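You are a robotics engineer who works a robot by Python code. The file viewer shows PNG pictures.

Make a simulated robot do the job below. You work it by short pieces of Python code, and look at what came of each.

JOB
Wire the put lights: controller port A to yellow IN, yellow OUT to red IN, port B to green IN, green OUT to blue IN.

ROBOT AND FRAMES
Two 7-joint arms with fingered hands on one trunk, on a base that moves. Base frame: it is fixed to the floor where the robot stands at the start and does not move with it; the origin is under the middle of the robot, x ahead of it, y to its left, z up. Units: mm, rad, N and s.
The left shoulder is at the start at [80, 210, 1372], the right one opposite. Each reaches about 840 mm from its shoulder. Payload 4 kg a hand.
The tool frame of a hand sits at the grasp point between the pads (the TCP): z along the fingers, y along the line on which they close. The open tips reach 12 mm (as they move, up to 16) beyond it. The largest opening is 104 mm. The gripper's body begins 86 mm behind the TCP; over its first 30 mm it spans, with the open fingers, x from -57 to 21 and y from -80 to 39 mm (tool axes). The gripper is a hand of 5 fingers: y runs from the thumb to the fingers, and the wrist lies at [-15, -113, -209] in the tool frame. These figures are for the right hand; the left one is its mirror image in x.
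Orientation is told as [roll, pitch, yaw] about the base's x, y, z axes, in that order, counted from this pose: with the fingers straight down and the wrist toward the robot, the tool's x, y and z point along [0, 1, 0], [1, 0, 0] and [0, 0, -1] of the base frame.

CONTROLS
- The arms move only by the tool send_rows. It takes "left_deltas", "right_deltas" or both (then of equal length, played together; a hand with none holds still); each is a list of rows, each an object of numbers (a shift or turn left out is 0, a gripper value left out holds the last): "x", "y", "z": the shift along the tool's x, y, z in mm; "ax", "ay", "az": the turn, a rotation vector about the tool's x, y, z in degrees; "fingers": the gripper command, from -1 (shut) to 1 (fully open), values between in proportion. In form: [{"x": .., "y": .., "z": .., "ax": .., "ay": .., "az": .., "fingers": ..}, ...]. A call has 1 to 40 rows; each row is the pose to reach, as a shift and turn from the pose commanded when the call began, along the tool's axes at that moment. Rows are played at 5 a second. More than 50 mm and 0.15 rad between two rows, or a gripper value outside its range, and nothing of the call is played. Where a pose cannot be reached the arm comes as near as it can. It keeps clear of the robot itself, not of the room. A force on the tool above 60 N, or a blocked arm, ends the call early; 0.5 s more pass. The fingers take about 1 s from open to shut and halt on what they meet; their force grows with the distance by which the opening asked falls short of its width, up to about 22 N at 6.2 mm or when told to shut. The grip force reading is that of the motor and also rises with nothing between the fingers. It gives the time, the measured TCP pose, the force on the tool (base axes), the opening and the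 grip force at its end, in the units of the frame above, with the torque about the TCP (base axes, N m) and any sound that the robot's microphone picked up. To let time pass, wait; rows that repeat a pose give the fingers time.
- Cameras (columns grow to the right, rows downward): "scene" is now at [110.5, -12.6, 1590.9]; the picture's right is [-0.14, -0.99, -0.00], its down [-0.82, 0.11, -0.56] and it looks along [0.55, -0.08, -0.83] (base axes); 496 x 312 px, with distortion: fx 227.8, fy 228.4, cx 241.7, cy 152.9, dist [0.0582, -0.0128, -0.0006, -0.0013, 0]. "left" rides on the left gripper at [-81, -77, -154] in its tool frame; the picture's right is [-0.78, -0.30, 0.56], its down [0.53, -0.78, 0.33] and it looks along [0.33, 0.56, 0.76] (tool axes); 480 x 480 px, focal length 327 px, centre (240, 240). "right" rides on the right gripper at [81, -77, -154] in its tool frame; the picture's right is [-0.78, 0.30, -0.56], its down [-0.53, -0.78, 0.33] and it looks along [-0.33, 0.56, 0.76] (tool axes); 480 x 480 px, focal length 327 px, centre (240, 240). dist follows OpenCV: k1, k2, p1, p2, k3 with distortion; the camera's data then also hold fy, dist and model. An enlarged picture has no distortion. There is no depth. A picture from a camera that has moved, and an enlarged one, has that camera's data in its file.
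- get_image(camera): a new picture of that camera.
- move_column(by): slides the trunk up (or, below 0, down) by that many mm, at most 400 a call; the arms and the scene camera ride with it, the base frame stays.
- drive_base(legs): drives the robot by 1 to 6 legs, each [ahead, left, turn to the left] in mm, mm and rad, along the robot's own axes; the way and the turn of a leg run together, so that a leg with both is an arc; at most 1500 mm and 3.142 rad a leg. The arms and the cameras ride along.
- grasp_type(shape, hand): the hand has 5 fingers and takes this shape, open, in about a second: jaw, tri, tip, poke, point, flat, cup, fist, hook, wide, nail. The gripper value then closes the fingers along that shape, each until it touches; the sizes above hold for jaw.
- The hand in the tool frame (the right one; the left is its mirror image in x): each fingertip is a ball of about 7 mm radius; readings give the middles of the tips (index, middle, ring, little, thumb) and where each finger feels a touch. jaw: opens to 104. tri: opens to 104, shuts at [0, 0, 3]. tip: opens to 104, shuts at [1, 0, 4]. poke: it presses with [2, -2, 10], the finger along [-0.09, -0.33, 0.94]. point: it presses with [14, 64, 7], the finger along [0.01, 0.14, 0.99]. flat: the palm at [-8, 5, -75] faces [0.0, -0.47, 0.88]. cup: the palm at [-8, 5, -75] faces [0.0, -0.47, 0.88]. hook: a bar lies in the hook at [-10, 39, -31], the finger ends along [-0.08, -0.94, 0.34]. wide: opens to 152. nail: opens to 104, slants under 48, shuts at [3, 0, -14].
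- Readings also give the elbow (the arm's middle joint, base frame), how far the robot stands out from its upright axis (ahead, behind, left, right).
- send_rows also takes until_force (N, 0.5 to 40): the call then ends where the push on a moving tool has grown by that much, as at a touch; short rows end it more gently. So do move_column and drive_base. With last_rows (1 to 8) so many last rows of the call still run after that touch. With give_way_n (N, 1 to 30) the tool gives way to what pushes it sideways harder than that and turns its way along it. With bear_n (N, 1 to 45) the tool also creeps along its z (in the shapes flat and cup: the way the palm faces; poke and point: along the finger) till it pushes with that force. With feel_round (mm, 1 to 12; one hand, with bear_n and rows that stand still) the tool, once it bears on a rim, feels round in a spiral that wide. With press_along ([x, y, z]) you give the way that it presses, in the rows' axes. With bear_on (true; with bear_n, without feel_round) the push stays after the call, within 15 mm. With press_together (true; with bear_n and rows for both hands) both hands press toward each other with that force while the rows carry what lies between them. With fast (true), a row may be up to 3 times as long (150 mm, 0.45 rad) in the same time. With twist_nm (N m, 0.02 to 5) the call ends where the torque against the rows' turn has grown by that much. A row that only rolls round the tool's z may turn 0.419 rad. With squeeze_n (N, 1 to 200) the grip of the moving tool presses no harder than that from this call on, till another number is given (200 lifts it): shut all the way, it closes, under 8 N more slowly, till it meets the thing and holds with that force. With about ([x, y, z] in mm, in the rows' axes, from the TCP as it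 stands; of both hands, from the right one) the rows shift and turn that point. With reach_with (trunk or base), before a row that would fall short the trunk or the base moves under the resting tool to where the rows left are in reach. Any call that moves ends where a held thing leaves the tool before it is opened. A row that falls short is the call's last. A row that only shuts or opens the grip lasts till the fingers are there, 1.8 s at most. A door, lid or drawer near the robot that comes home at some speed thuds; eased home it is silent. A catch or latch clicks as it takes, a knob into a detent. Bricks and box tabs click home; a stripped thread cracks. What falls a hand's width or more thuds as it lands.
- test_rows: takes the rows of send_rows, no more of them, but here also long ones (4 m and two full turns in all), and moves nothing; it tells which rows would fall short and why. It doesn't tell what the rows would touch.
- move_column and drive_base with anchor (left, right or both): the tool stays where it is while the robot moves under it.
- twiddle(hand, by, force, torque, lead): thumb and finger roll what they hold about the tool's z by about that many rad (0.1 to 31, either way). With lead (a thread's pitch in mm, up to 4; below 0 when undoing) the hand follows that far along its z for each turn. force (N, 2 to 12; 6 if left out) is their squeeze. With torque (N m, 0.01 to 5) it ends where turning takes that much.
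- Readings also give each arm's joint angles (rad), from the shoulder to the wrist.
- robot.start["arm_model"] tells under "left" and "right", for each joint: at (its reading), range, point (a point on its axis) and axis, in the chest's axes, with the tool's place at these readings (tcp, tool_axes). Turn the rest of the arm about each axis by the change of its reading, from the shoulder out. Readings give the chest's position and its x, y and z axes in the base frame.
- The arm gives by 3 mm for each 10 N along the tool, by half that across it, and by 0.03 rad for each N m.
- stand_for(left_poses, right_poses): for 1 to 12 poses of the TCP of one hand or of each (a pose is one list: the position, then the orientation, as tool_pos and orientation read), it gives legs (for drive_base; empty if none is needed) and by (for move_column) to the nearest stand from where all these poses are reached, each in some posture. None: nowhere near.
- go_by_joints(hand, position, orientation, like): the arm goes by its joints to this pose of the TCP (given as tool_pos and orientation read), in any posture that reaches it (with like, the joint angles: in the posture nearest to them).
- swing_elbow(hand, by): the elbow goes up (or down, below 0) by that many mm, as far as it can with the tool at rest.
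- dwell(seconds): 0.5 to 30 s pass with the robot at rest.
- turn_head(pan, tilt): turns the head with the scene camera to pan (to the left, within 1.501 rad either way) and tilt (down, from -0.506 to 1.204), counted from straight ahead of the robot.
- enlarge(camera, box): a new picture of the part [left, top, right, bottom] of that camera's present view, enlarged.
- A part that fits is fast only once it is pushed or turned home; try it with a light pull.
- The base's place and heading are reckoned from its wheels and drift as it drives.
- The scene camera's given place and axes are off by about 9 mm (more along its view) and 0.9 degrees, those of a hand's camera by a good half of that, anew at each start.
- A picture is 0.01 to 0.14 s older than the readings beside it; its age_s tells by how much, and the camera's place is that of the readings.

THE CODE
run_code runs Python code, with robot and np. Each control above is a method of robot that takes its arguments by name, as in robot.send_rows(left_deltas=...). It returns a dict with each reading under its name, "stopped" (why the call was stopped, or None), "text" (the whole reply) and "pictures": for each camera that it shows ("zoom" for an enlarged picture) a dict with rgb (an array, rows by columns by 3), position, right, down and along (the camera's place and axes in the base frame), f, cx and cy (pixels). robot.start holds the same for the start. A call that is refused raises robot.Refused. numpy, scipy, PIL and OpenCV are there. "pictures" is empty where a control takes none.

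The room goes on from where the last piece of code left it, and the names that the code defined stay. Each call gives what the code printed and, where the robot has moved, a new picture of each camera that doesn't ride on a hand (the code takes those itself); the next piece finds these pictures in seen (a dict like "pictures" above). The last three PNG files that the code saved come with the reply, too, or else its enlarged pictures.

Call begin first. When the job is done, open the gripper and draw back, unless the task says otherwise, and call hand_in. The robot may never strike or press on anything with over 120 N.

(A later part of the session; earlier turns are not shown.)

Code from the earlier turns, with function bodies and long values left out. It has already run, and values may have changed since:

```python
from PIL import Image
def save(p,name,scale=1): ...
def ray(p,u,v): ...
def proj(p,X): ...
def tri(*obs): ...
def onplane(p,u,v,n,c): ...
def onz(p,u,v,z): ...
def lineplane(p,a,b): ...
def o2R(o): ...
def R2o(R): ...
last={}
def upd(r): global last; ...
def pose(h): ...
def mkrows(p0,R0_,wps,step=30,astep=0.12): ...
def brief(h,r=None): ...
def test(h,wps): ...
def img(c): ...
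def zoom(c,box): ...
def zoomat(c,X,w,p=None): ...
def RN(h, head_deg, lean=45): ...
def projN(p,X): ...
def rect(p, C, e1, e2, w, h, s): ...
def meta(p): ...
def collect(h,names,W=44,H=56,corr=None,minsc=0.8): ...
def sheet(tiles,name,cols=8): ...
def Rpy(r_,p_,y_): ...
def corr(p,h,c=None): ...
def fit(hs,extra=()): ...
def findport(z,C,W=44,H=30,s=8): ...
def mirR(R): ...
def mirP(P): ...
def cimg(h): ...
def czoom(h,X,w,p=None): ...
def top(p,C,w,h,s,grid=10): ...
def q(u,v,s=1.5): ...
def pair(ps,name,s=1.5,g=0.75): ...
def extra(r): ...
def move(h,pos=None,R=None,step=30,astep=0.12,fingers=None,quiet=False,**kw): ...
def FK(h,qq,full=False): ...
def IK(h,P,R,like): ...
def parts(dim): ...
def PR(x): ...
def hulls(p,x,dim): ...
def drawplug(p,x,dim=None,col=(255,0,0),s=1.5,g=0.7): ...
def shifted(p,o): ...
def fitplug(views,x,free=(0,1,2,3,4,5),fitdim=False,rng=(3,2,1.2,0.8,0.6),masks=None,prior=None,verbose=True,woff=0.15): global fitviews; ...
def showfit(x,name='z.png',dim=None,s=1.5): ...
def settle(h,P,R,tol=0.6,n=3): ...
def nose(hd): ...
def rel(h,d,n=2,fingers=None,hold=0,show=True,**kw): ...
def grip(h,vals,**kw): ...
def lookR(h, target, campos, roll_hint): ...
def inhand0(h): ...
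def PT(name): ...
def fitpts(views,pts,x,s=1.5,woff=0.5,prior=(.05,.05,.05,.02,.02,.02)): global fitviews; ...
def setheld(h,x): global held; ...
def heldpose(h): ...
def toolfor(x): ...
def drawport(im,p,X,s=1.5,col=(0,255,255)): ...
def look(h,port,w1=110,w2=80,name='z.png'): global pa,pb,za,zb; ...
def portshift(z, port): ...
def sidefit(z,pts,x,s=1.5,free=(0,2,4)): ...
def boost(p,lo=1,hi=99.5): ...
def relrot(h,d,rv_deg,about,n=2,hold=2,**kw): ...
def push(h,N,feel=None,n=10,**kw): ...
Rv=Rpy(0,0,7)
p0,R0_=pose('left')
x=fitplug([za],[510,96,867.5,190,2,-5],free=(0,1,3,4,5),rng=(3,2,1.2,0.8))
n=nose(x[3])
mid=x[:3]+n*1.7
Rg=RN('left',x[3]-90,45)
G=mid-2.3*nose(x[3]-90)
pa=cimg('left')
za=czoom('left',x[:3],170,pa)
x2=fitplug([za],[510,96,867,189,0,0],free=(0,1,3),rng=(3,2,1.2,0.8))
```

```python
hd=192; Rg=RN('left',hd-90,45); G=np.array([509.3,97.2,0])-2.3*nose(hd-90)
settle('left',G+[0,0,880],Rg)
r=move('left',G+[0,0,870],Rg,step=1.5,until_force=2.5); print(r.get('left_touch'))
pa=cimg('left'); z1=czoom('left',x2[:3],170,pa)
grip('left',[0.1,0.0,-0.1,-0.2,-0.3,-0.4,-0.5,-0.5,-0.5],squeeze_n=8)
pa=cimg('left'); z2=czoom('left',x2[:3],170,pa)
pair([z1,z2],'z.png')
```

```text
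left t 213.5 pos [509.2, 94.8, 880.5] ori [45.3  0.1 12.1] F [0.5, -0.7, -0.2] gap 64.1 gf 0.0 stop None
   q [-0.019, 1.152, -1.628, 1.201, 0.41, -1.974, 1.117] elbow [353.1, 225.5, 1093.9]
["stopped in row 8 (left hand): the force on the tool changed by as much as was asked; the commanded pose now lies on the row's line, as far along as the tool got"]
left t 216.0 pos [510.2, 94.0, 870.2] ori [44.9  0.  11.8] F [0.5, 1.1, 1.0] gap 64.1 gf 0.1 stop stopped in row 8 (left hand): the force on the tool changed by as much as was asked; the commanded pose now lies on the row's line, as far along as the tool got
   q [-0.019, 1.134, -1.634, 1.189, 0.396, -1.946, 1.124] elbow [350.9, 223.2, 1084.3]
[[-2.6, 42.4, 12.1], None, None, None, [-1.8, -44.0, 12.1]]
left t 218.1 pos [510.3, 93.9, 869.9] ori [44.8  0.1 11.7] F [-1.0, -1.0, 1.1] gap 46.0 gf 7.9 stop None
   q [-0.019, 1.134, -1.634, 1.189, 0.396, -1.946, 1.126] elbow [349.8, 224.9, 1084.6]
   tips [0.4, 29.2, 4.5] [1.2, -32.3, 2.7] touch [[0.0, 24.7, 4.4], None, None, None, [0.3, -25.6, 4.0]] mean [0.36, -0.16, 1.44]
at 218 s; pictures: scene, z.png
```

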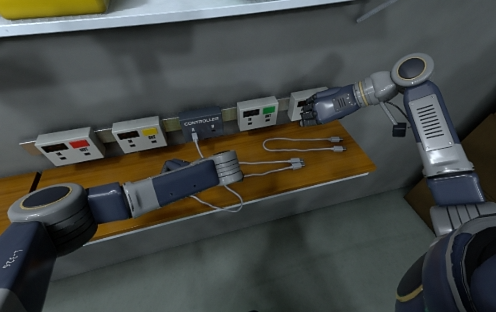

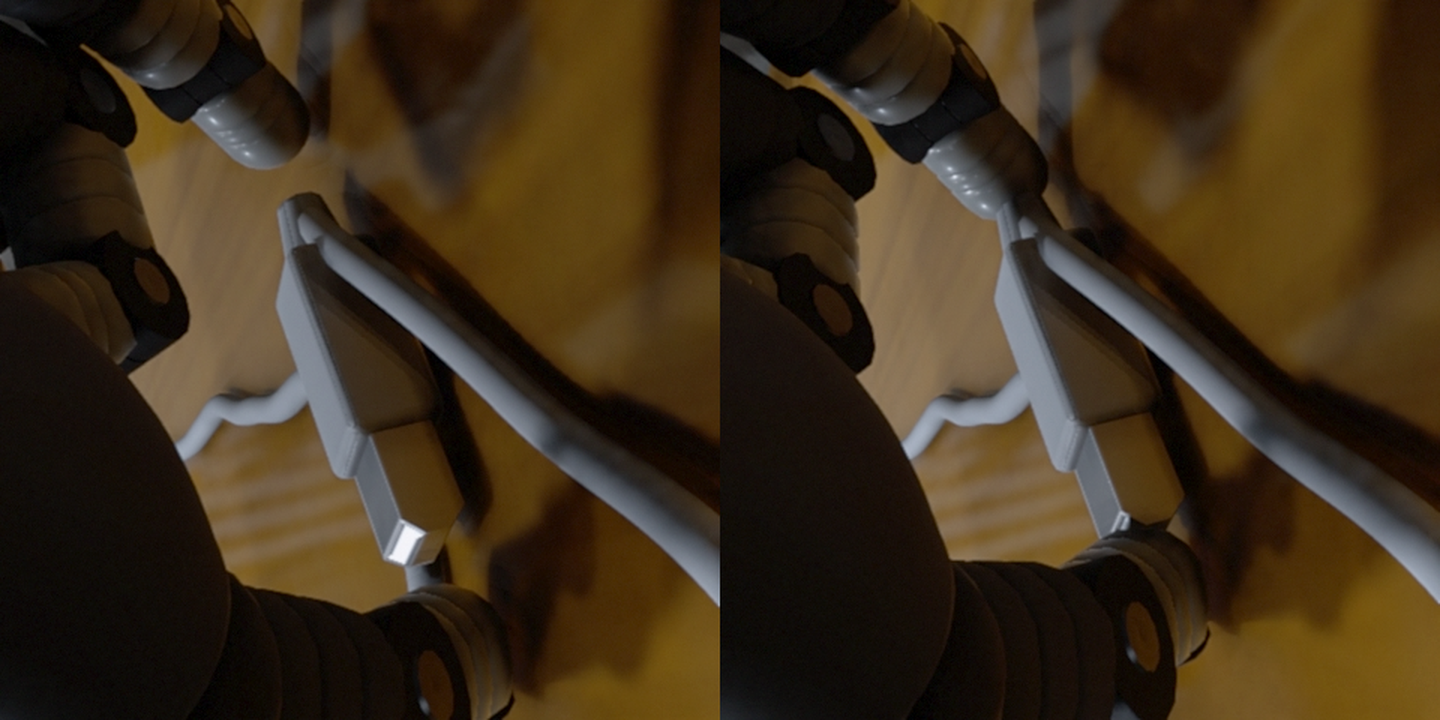

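```python
p0,R0_=pose('left')
move('left',p0+[3,-1,16],R0_,step=4)
hd2=68; Rg2=RN('left',hd2-90,45); G2=np.array([563,110,0.])-2.3*nose(hd2-90)
move('left',G2+[0,0,886],Rg2,step=4,astep=0.08); print(last.get('left_touch'))
pa=cimg('left'); z1=czoom('left',[563,110,880],170,pa)
pair([pa,z1],'z.png')
```

```text
left t 219.5 pos [513.3, 92.3, 887.2] ori [44.8  0.1 11.7] F [-0.6, -0.3, 0.7] gap 45.9 gf 8.0 stop None
   q [-0.017, 1.161, -1.613, 1.206, 0.403, -1.97, 1.101] elbow [358.1, 224.3, 1092.9]
['stopped in row 5 (left hand): the held thing left the tool; the commanded pose is now the measured one']
left t 220.8 pos [519.3, 93.9, 887.2] ori [45.1  0.3 -4.2] F [0.5, 0.2, 0.2] gap 24.9 gf 8.1 stop stopped in row 5 (left hand): the held thing left the tool; the commanded pose is now the measured one
   q [0.11, 1.173, -1.726, 1.41, 0.337, -1.833, 0.995] elbow [356.7, 261.7, 1103.2]
Traceback (most recent call last):
  File "code50", line 5, in <module>
    move('left',G2+[0,0,886],Rg2,step=4,astep=0.08); print(last.get('left_touch'))
    ~~~~^^^^^^^^^^^^^^^^^^^^^^^^^^^^^^^^^^^^^^^^^^^
  File "code18", line 17, in move
    if (e>12 or ea>5) and not kw: raise RuntimeError('short %.1f mm %.1f deg'%(e,ea))
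                                  ^^^^^^^^^^^^^^^^^^^^^^^^^^^^^^^^^^^^^^^^^^^^^^^^^^^
RuntimeError: short 44.9 mm 107.8 deg
at 221 s; pictures: scene
```

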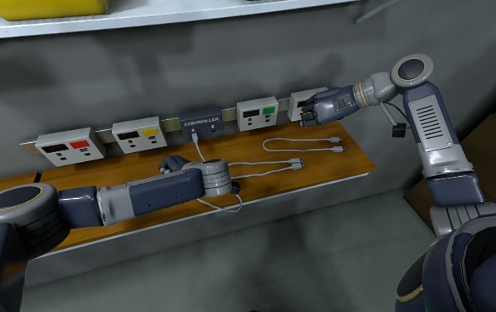

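```python
upd(robot.dwell(seconds=1)); brief('left'); print(last.get('left_touch'))
pa=cimg('left'); z1=czoom('left',[515,95,872],200,pa)
pair([pa,z1],'z.png')
```

```text
left t 221.8 pos [518.9, 95.0, 886.9] ori [45.1  0.2 -4.2] F [-0.1, 1.0, -0.1] gap 26.7 gf 0.1 stop None
   q [0.11, 1.173, -1.728, 1.412, 0.335, -1.834, 0.995] elbow [356.7, 261.7, 1103.2]
None
at 222 s; pictures: scene, z.png
```

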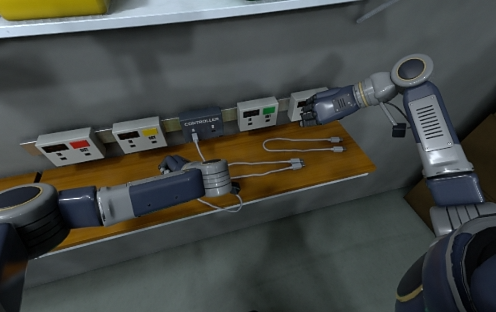

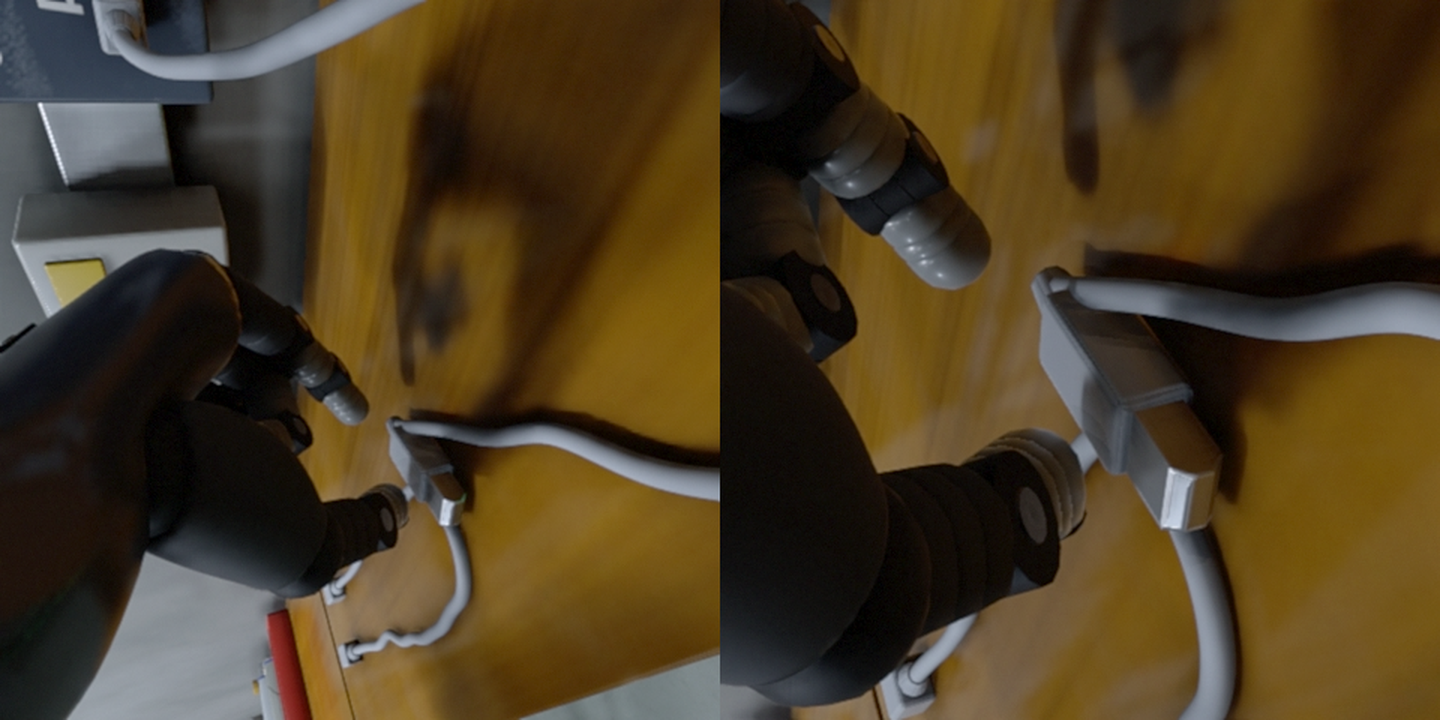

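```python
move('left',[520,100,925],None,step=10)
move('left',[530,130,950],Rpy(0,0,-10)); upd(robot.dwell(seconds=0.5))
pa=cimg('left'); za=czoom('left',[510,90,867],170,pa)
Image.fromarray(top(za,[510,90,872],130,110,7,10)).save('t.png')
pair([pa,za],'z.png')
```

```text
left t 223.0 pos [519.3, 100.8, 923.6] ori [45.1  0.2 -4.2] F [-0.3, 0.1, -0.4] gap 26.7 gf 0.1 stop None
   q [0.141, 1.227, -1.676, 1.489, 0.363, -1.895, 0.942] elbow [360.7, 271.4, 1111.8]
left t 224.8 pos [530.8, 130.0, 951.6] ori [-0.2 -0.1 -9.9] F [-1.3, 0.4, -0.1] gap 26.7 gf 0.1 stop None
   q [0.752, 1.1, -1.375, 1.785, 0.702, -1.353, 0.742] elbow [257.9, 404.4, 1072.5]
at 225 s; pictures: scene, t.png, z.png
```

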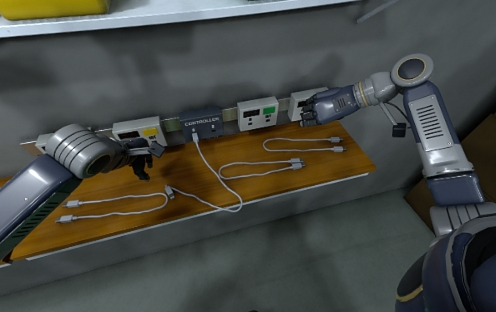

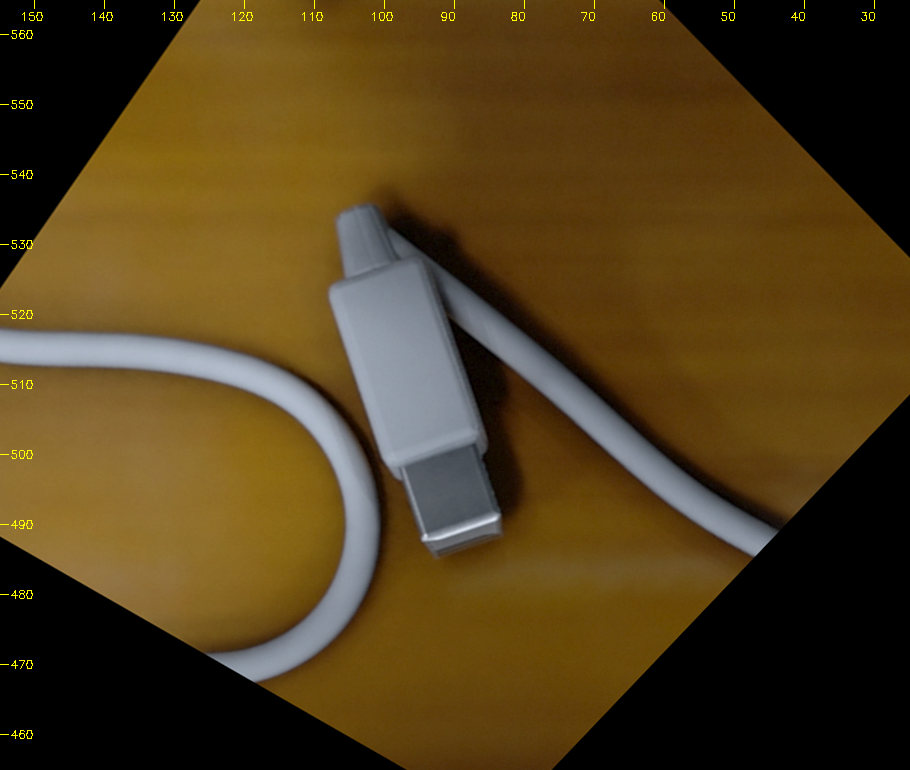

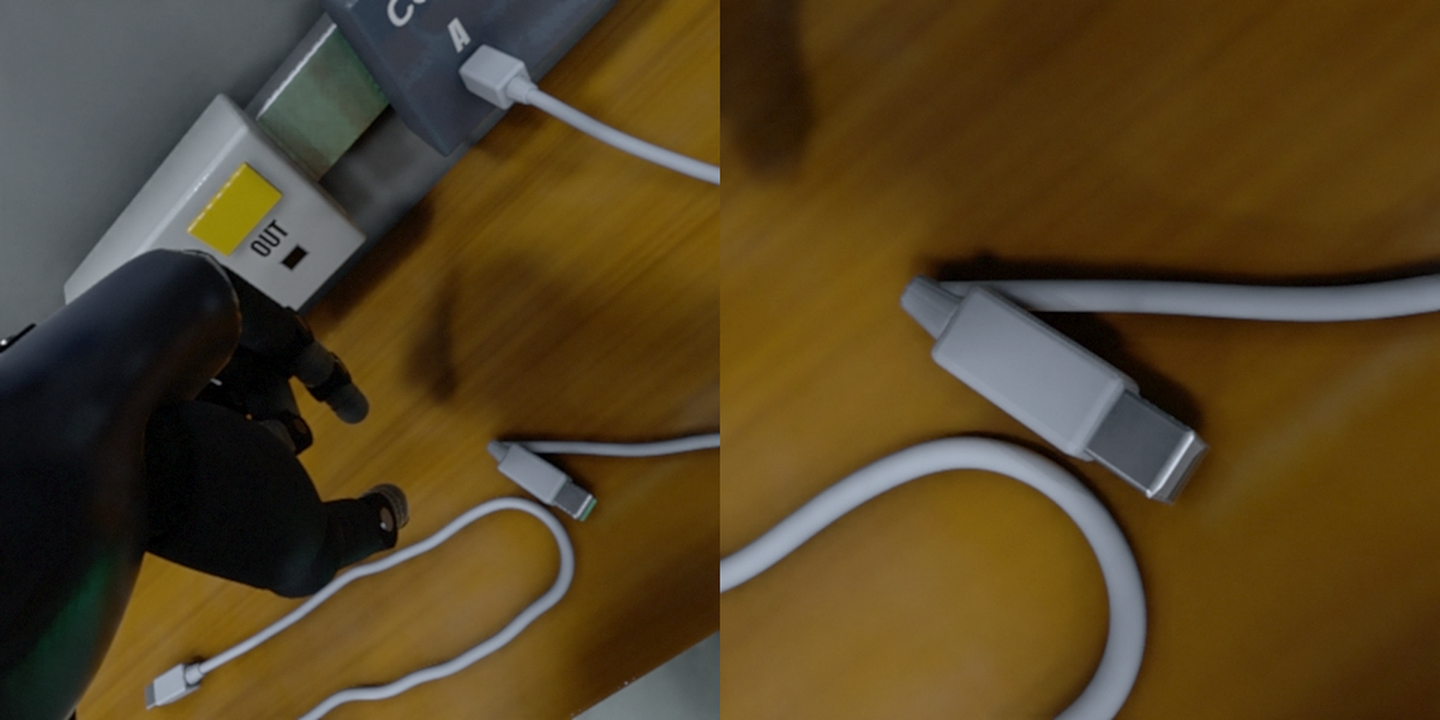

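```python
move('left',[520,400,960],Rpy(0,0,-10),fingers=-0.35); upd(robot.dwell(seconds=0.5))
pa=cimg('left'); za=czoom('left',[505,335,867],170,pa)
Image.fromarray(top(za,[505,335,872],130,110,7,10)).save('t.png')
pair([pa,za],'z.png')
```

```text
left t 228.3 pos [520.9, 402.4, 958.8] ori [-0.1 -0.1 -9.9] F [0.9, 0.7, 0.1] gap 34.0 gf 0.0 stop None
   q [1.339, 1.147, -1.271, 1.546, 1.185, -1.187, -0.098] elbow [122.5, 477.8, 1083.7]
at 229 s; pictures: scene, t.png, z.png
```

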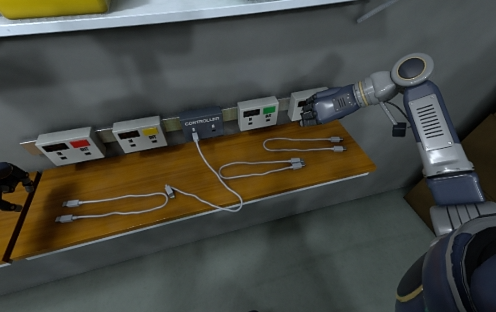

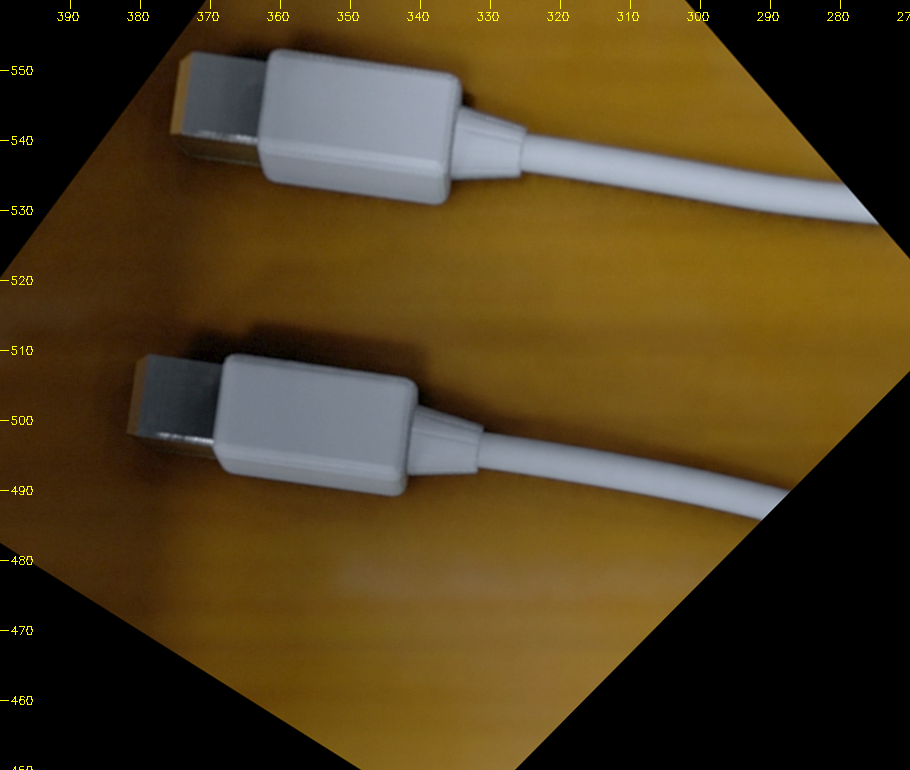

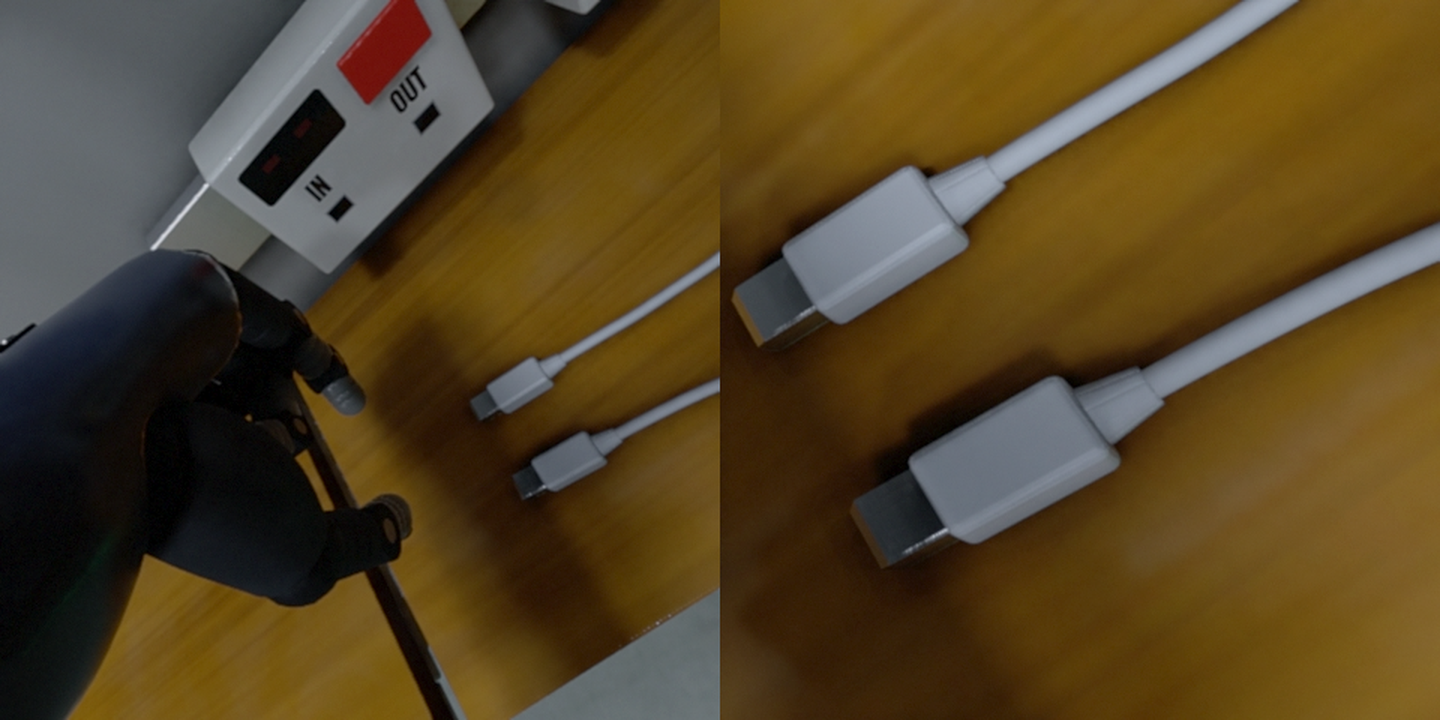

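```python
print(onz(pa,*q(430,680),860.5),onz(pa,*q(310,430),860.5),onz(pa,*q(600,665),860.5))
DIM=np.array([27.5,15,12,12.5,12,8]); ZP=866.8
xn=fitplug([za],[500.5,355,ZP,82,0,0],free=(0,1,3)); xf=fitplug([za],[544,348,ZP,82,0,0],free=(0,1,3))
def hover(h,x,lean=45,zs=(915,886),fingers=-0.42,back=4.5):
    Rg=RN(h,x[3],lean); G=np.array([x[0],x[1],0])-back*nose(x[3])
    move(h,G+[0,0,zs[0]],Rg,fingers=fingers,quiet=True)
    move(h,G+[0,0,zs[1]+3],Rg,step=10,quiet=True)
    settle(h,G+[0,0,zs[1]],Rg,tol=1.0,n=2)
    pa=cimg(h); za=czoom(h,x[:3],130,pa)
    x2=fitplug([za],x,free=(0,1,3),prior=[.15,.15,.1,.1,.1,.1])
    pair([pa,drawplug(za,x2,s=1,g=1)],'z.png'); return x2
x2=hover('left',xn)
```

```text
[461.4 471.4 860.5] [616.2 469.5 860.5] [432.3 399.  860.5]
plug [500.4 355.5 866.8  81.6   0.    0. ] n 92 med 0.17 off [0. 0.] 
plug [543.8 349.2 866.8  81.9   0.    0. ] n 92 med 0.17 off [0. 0.] 
left t 233.9 pos [499.1, 351.1, 885.6] ori [45.2 -0.1 -8.3] F [0.4, 0.5, 0.1] gap 32.4 gf 0.1 stop None
   q [1.178, 0.983, -1.836, 1.84, -0.04, -1.368, 0.482] elbow [159.0, 452.3, 1050.3]
plug [500.9 355.7 866.8  81.8   0.    0. ] n 57 med 0.12 off [0. 0.]
at 234 s; pictures: scene, z.png
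```

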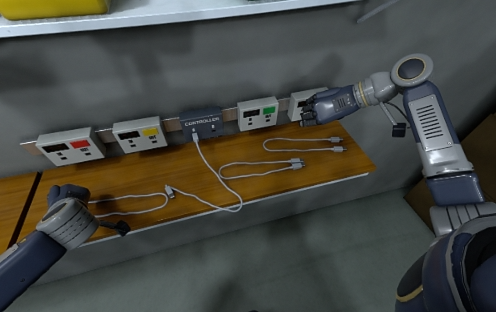

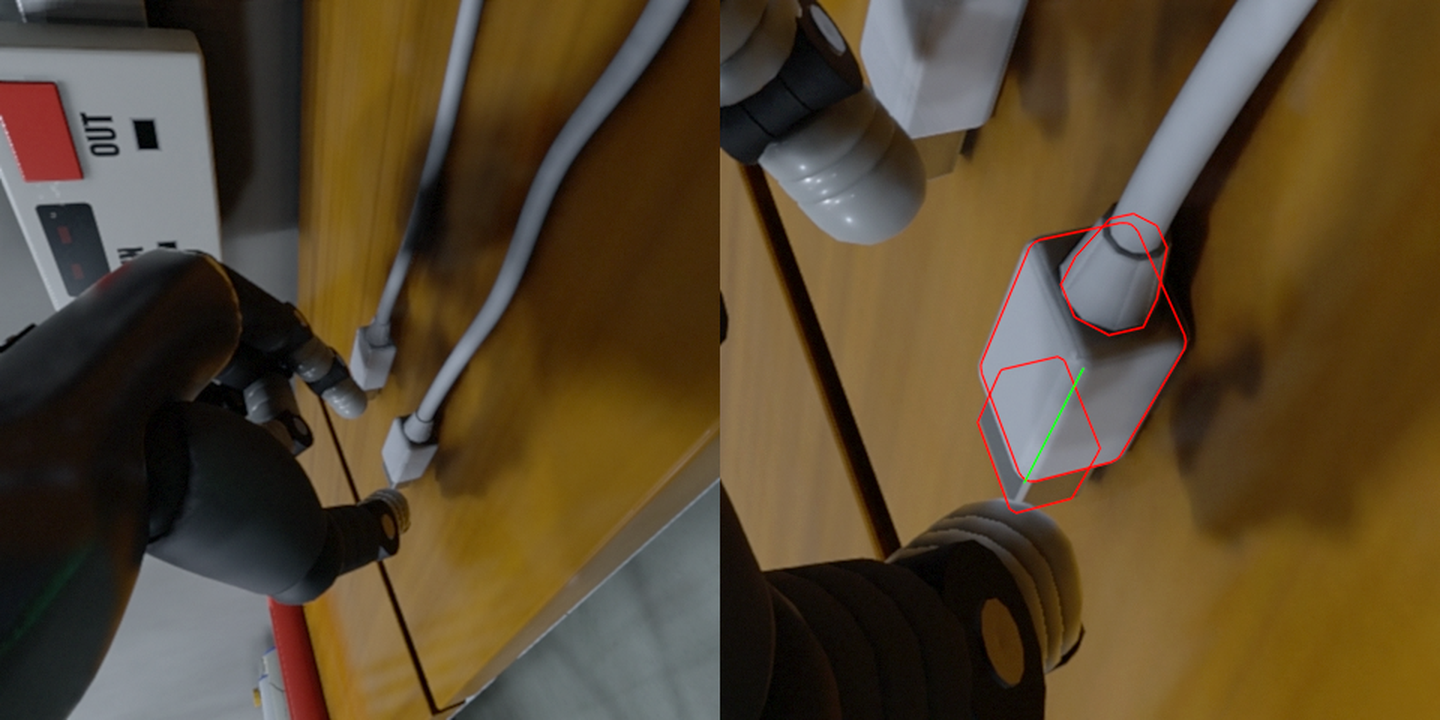

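```python
def take(h,x,lean=45,back=4.5,zt=870.5):
    Rg=RN(h,x[3],lean); G=np.array([x[0],x[1],0])-back*nose(x[3])
    settle(h,G+[0,0,879],Rg,tol=1.0,n=1)
    r=move(h,G+[0,0,zt],Rg,step=1.5,until_force=2.5,quiet=True); print('z',pose(h)[0],r.get(h+'_touch'))
    rel(h,[0,0,0.8],n=1,hold=1,show=False)
    grip(h,[-0.5,-0.58,-0.64,-0.7,-0.76,-0.85,-1,-1,-1],squeeze_n=200)
take('left',x2)
p0,R0_=pose('left')
move('left',p0+[0,0,4],R0_,step=2,quiet=True)
move('left',p0+[8,70,4],RN('left',72,45),step=4)
pa=cimg('left'); za=czoom('left',pose('left')[0],130,pa); pair([pa,za],'z.png')
```

```text
left t 234.6 pos [500.0, 352.5, 879.3] ori [44.6 -0.1 -8.4] F [1.2, -0.9, 0.0] gap 32.4 gf 0.1 stop None
   q [1.185, 0.974, -1.845, 1.824, -0.044, -1.349, 0.487] elbow [160.7, 449.6, 1048.8]
["stopped in row 6 (left hand): the force on the tool changed by as much as was asked; the commanded pose now lies on the row's line, as far along as the tool got"]
left t 236.4 pos [501.5, 352.0, 872.8] ori [45.1  0.2 -8. ] F [0.1, 0.4, 0.6] gap 28.5 gf 0.1 stop stopped in row 6 (left hand): the force on the tool changed by as much as was asked; the commanded pose now lies on the row's line, as far along as the tool got
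   q [1.173, 0.962, -1.848, 1.803, -0.061, -1.353, 0.494] elbow [159.4, 448.1, 1046.4]
z [501.5 352.  872.8] None
left t 239.5 pos [500.9, 351.4, 872.7] ori [45.1  0.3 -8. ] F [0.0, 0.2, 0.7] gap 14.7 gf 22.2 stop None
   q [1.173, 0.963, -1.847, 1.806, -0.058, -1.354, 0.492] elbow [159.4, 448.1, 1046.4]
   tips [-0.4, 12.0, 3.3] [0.5, -11.5, 1.9] touch [[-1.3, 8.3, 3.3], None, None, None, [-0.4, -7.1, 2.7]] mean [-0.12, 0.06, 0.03]
left t 244.5 pos [508.3, 422.3, 877.8] ori [ 45.   -0.1 -17.8] F [-0.6, -0.2, -0.1] gap 14.7 gf 22.0 stop None
   q [1.412, 1.114, -1.909, 1.772, 0.07, -0.934, 0.344] elbow [103.9, 483.0, 1085.5]
at 244 s; pictures: scene, z.png
```

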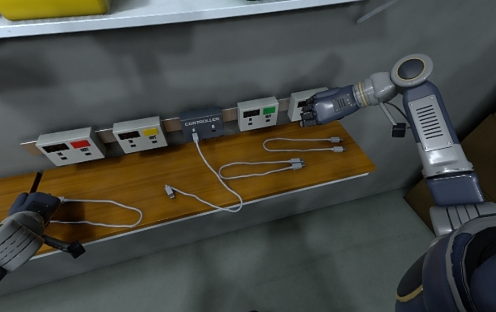

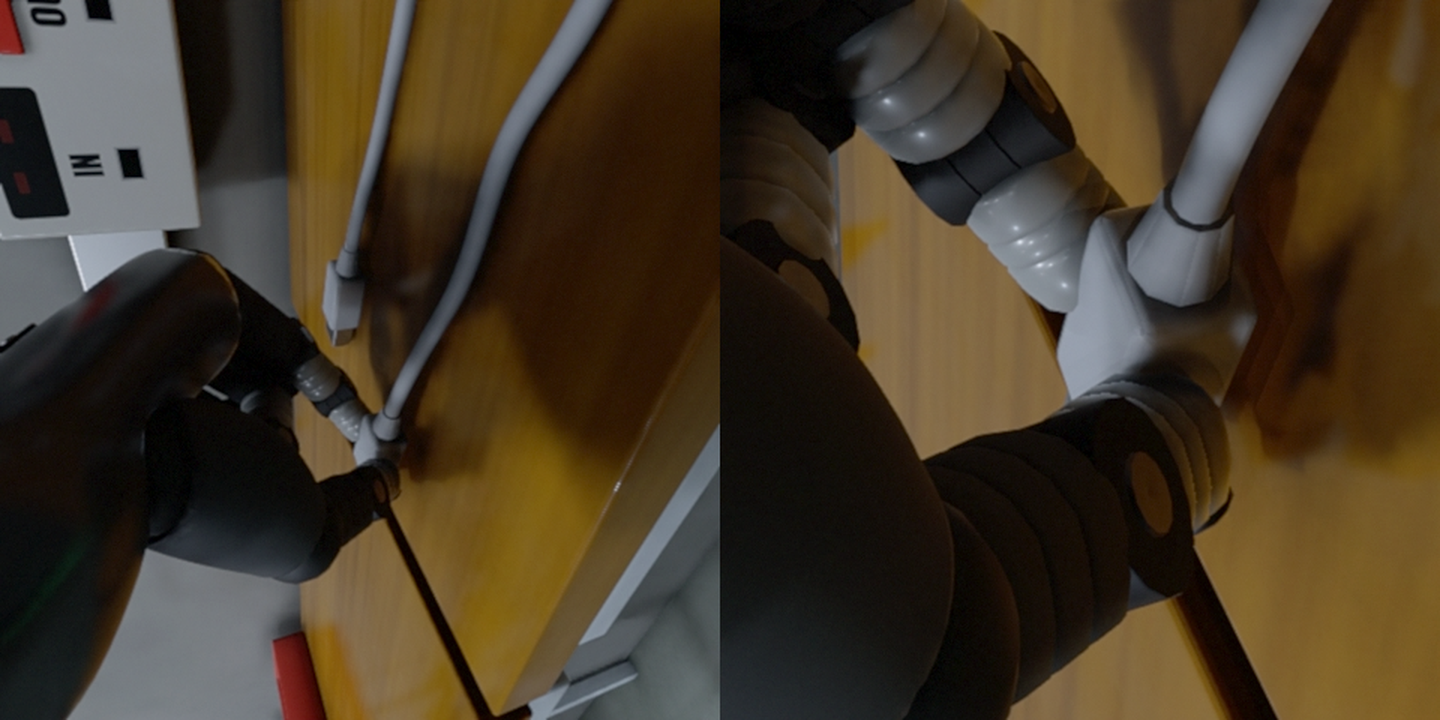

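```python
zA=za
p0,R0_=pose('left')
move('left',p0+[-2,4,0],RN('left',92,45),step=4,astep=0.05)
pa=cimg('left'); za=czoom('left',pose('left')[0],130,pa); pair([zA,za],'z.png')
```

```text
left t 246.4 pos [505.8, 424.8, 875.9] ori [45.   0.3  1.7] F [0.5, -0.2, 0.5] gap 14.6 gf 22.2 stop None
   q [1.218, 1.014, -1.773, 1.689, 0.016, -1.325, 0.501] elbow [149.4, 459.4, 1058.6]
at 246 s; pictures: scene, z.png
```

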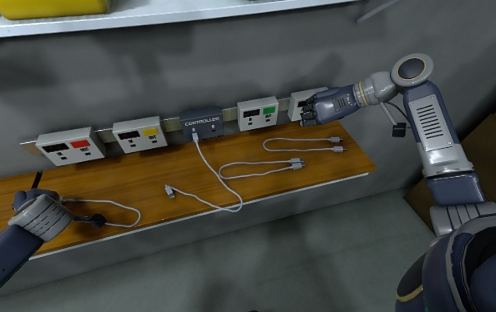

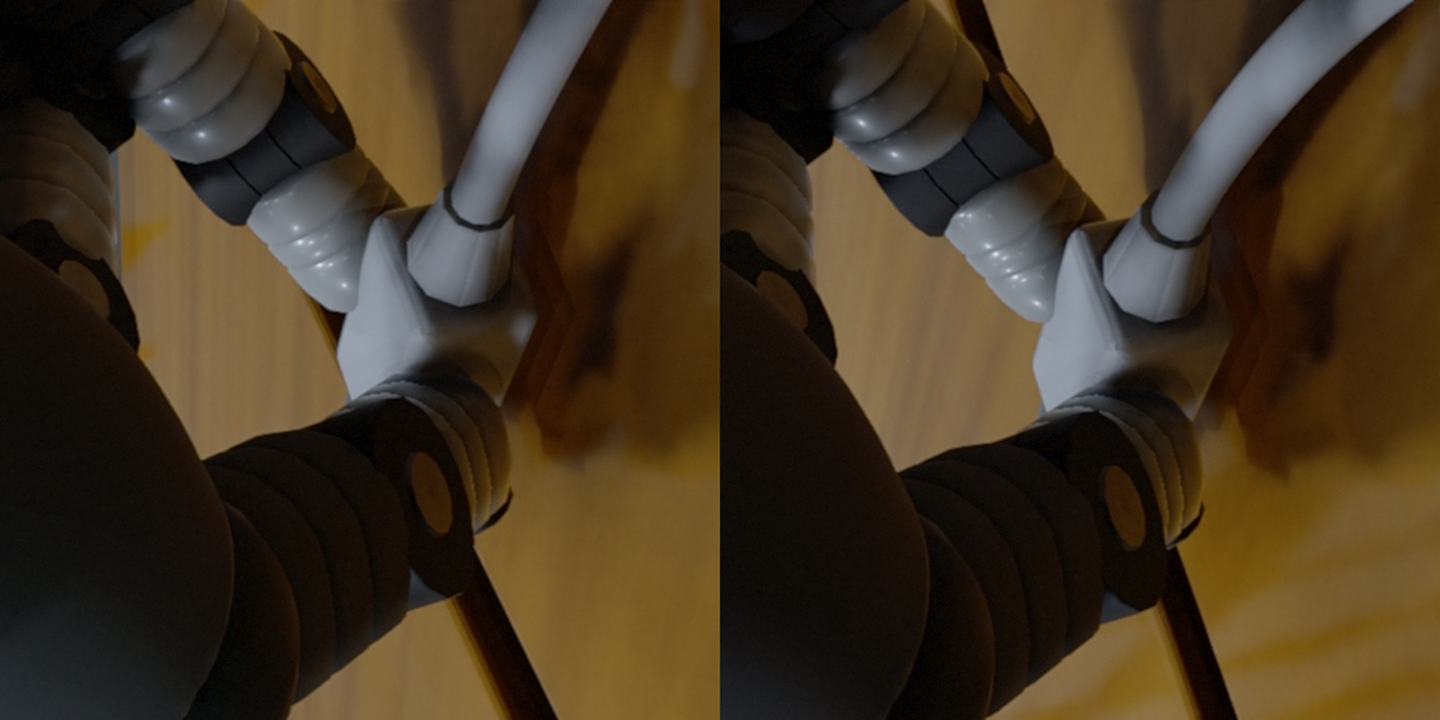

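```python
p0,R0_=pose('left')
move('left',p0+[4,-4,0],RN('left',84,45),step=4,astep=0.05,quiet=True)
p0,R0_=pose('left')
move('left',[p0[0],p0[1],871.5],R0_,step=1.5,until_force=2.5)
grip('left',[-0.7,-0.6,-0.5,-0.42,-0.42])
p0,R0_=pose('left'); move('left',p0+[0,0,40],R0_,step=10,quiet=True)
move('left',[520,380,960],Rpy(0,0,-10),quiet=True); upd(robot.dwell(seconds=1))
pa=cimg('left')
move('left',[530,130,960],Rpy(0,0,-10)); upd(robot.dwell(seconds=0.5))
pb=cimg('left'); za=czoom('left',[510,95,867],150,pb)
xp=fitplug([za],[513,96,ZP,196,0,0],free=(0,1,3))
pair([pa,pb],'f.png'); showfit(xp)
hd=xp[3]
for L in (0,20):
    Rs=RN('right',hd-180,L)
    print(L,test('right',[([520,-100,980],Rs),([xp[0],xp[1],930],Rs),([xp[0],xp[1],872],Rs),([560,105,880],RN('right',hd-180-120,L))]))
```

```text
["stopped in row 5 (left hand): the force on the tool changed by as much as was asked; the commanded pose now lies on the row's line, as far along as the tool got"]
left t 249.0 pos [510.6, 421.9, 872.7] ori [45.   0.1 -5.7] F [0.0, 0.2, 0.9] gap 14.6 gf 21.9 stop stopped in row 5 (left hand): the force on the tool changed by as much as was asked; the commanded pose now lies on the row's line, as far along as the tool got
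   q [1.285, 1.03, -1.824, 1.717, 0.016, -1.185, 0.445] elbow [135.2, 467.1, 1063.8]
left t 250.8 pos [510.6, 422.2, 872.2] ori [45.   0.2 -5.7] F [-0.3, 0.1, -1.0] gap 31.0 gf 0.1 stop None
   q [1.286, 1.03, -1.824, 1.717, 0.016, -1.183, 0.445] elbow [135.2, 467.1, 1063.8]
   tips [0.8, 21.8, 3.7] [1.0, -23.1, 3.2] touch None mean [0.13, 0.09, 0.61]
left t 257.1 pos [528.2, 132.4, 962.4] ori [-0.1  0.1 -9.8] F [-0.3, -0.1, 0.0] gap 31.4 gf 0.0 stop None
   q [0.764, 1.166, -1.398, 1.801, 0.754, -1.347, 0.78] elbow [263.0, 412.6, 1093.1]
plug [513.5  97.9 866.8 199.1   0.    0. ] n 103 med 0.12 off [0. 0.] 
0 right hand would fall short: row 5 (row 5: the arm would meet the other arm; short by 6.0 mm and 0.279 rad; the last pose is in reach with the trunk moved by -150.0 mm; with reach_with the robot looks for a place from which the rows are in reach)
right fingertips at the last pose, as now bent (base frame): [[585.0, 101.0, 876.0], [556.0, 97.0, 927.0], [549.0, 82.0, 935.0], [545.0, 72.0, 942.0], [535.0, 111.0, 877.0]]
20 right hand would fall short: row 5 (row 5: the arm would meet the other arm; short by 14.0 mm and 0.611 rad; the last pose is in reach with the trunk moved by -200.0 mm; with reach_with the robot looks for a place from which the rows are in reach)
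right fingertips at the last pose, as now bent (base frame): [[585.0, 99.0, 876.0], [559.0, 114.0, 927.0], [552.0, 102.0, 940.0], [550.0, 95.0, 950.0], [535.0, 110.0, 877.0]]
at 258 s; pictures: scene, f.png, z.png
```

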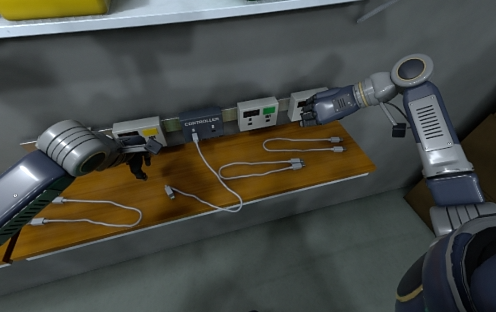

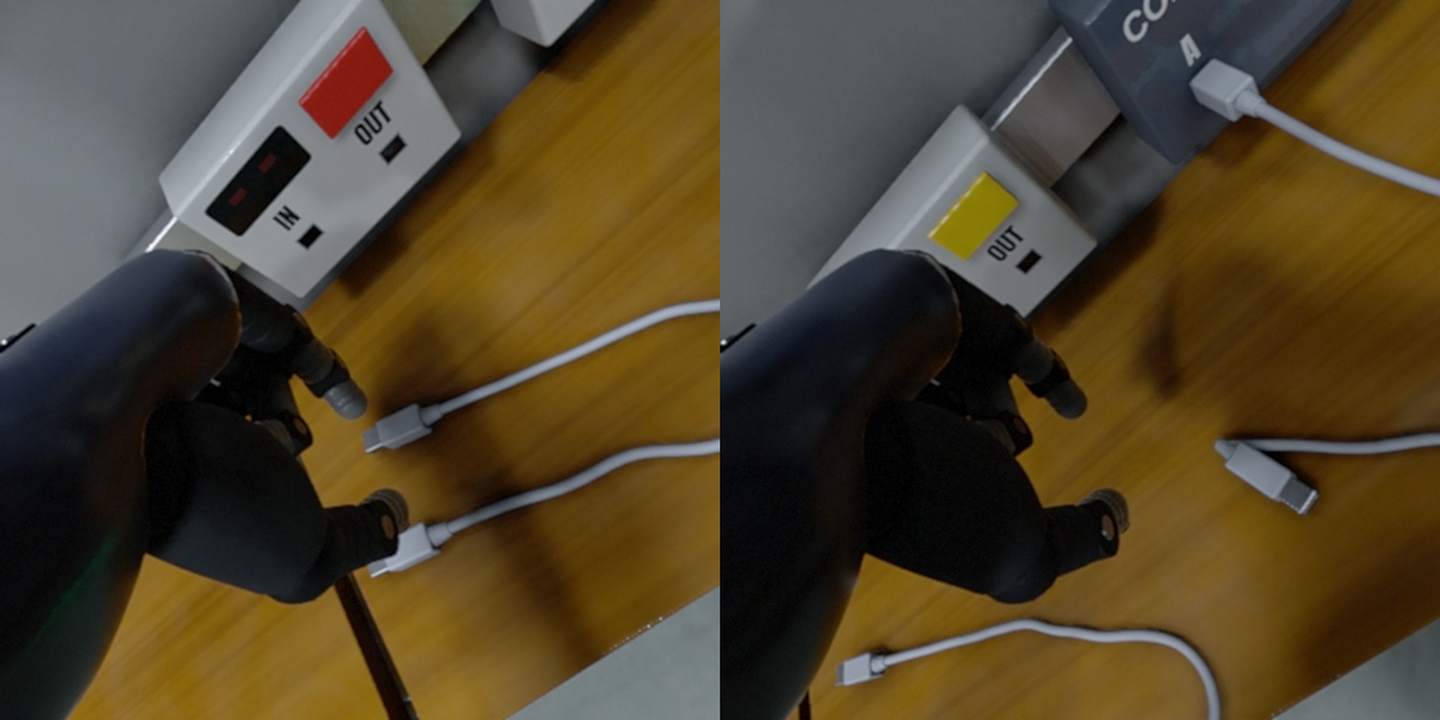

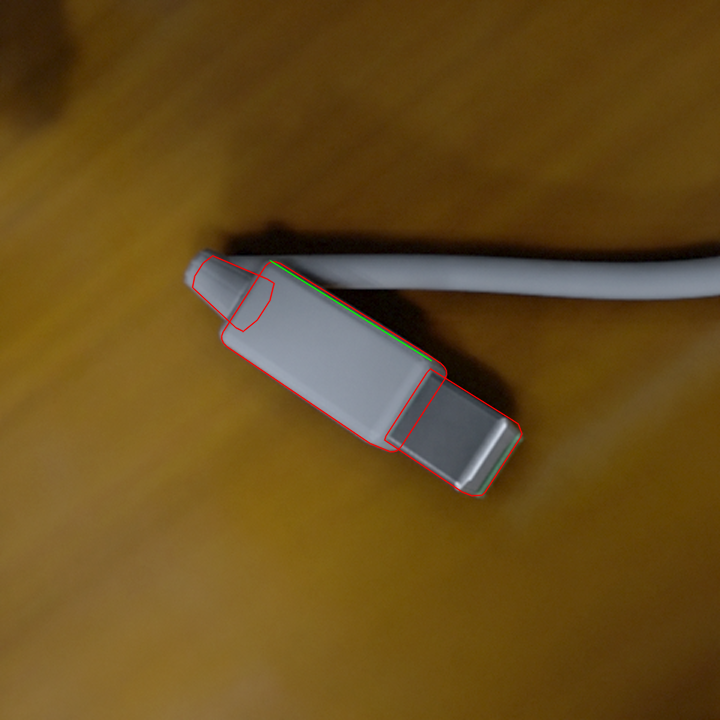

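```python
r=upd(robot.grasp_type(shape='poke',hand='left')); print(r['left_fingertips'])
Rp=Rpy(0,0,0)
move('left',[496,78,910],Rp,quiet=True); upd(robot.dwell(seconds=0.5))
ft=np.array(last['left_fingertips'][0]); print(ft)
offs=Rp@ft
def ballto(b): return np.array(b,float)-offs
settle('left',ballto([495,76.5,882]),Rp,tol=1,n=2)
r=move('left',ballto([495,76.5,867]),Rp,step=1.5,until_force=2.5); print(r.get('left_touch'))
pa=cimg('left'); za=czoom('left',[510,95,867],170,pa); pair([pa,za],'z.png')
```

```text
[[-2.8, 4.9, 4.2], [8.6, -4.0, -44.3], [24.8, -7.3, -50.0], [38.8, -8.9, -55.8], [-9.0, 0.4, -38.7]]
[-3.1  0.3  2.1]
left t 262.5 pos [494.3, 79.2, 885.3] ori [-0.2  0.4  0.1] F [-0.2, 0.2, -0.6] gap 0.1 gf 0.1 stop None
   q [0.621, 0.995, -1.578, 1.803, 0.424, -1.419, 1.161] elbow [273.4, 374.5, 1049.2]
["stopped in row 11 (left hand): the force on the tool changed by as much as was asked; the commanded pose now lies on the row's line, as far along as the tool got"]
left t 265.4 pos [493.2, 78.5, 870.3] ori [-0.3 -0.2  0.2] F [0.3, -0.7, 2.5] gap 0.1 gf 0.2 stop stopped in row 11 (left hand): the force on the tool changed by as much as was asked; the commanded pose now lies on the row's line, as far along as the tool got
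   q [0.635, 0.974, -1.621, 1.787, 0.382, -1.379, 1.182] elbow [266.2, 372.6, 1046.9]
[[-5.8, 4.0, 11.0], None, None, None, None]
at 265 s; pictures: scene, z.png
```

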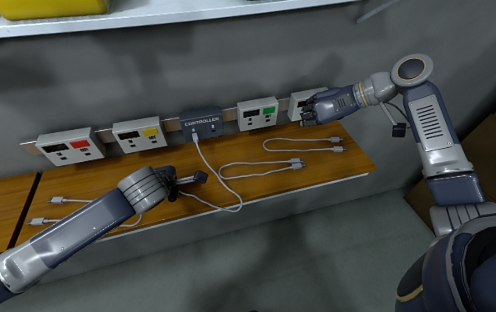

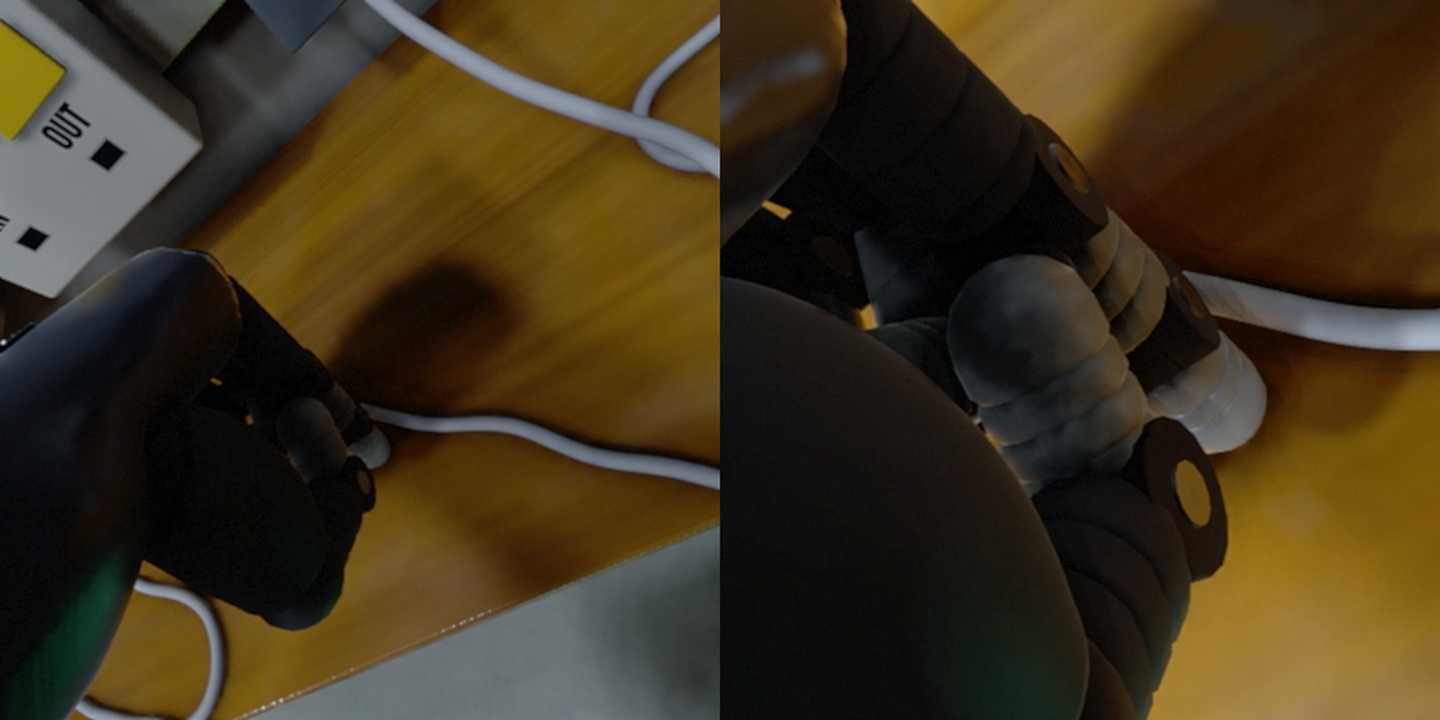

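```python
def path(h,wps,step=3,astep=0.06,**kw):
    p0,R0_=pose(h); rows=mkrows(p0,R0_,wps,step,astep); assert len(rows)<=40,len(rows)
    r=upd(robot.send_rows(**{h+'_deltas':rows},**kw)); ex=extra(r)
    if ex: print(ex)
    brief(h); print('   touch',r.get(h+'_touch')); return r
move('right',[560,-200,1010],RN('right',20,35),quiet=True)
zb0=czoom('right',[515,100,867],80)
z0=pose('left')[0][2]+1.2
def arc(c,angs,rs): return [(np.array([*ballto([c[0]+r_*np.cos(np.radians(a_)),c[1]+r_*np.sin(np.radians(a_)),0])[:2],z0]),Rp) for a_,r_ in zip(angs,rs)]
path('left',arc((521,100),[215,205,195,185,175,165],[33,32,31,31,31,31]))
zb1=czoom('right',[515,100,867],80); pair([zb0,zb1],'z.png')
```

```text
left t 270.6 pos [489.1, 111.1, 872.3] ori [ 0.3 -0.2  0.1] F [-0.1, -0.6, -0.2] gap 0.1 gf 0.1 stop None
   q [0.761, 0.974, -1.658, 1.838, 0.391, -1.351, 1.121] elbow [248.9, 395.6, 1047.6]
   touch None
at 271 s; pictures: scene, z.png
```

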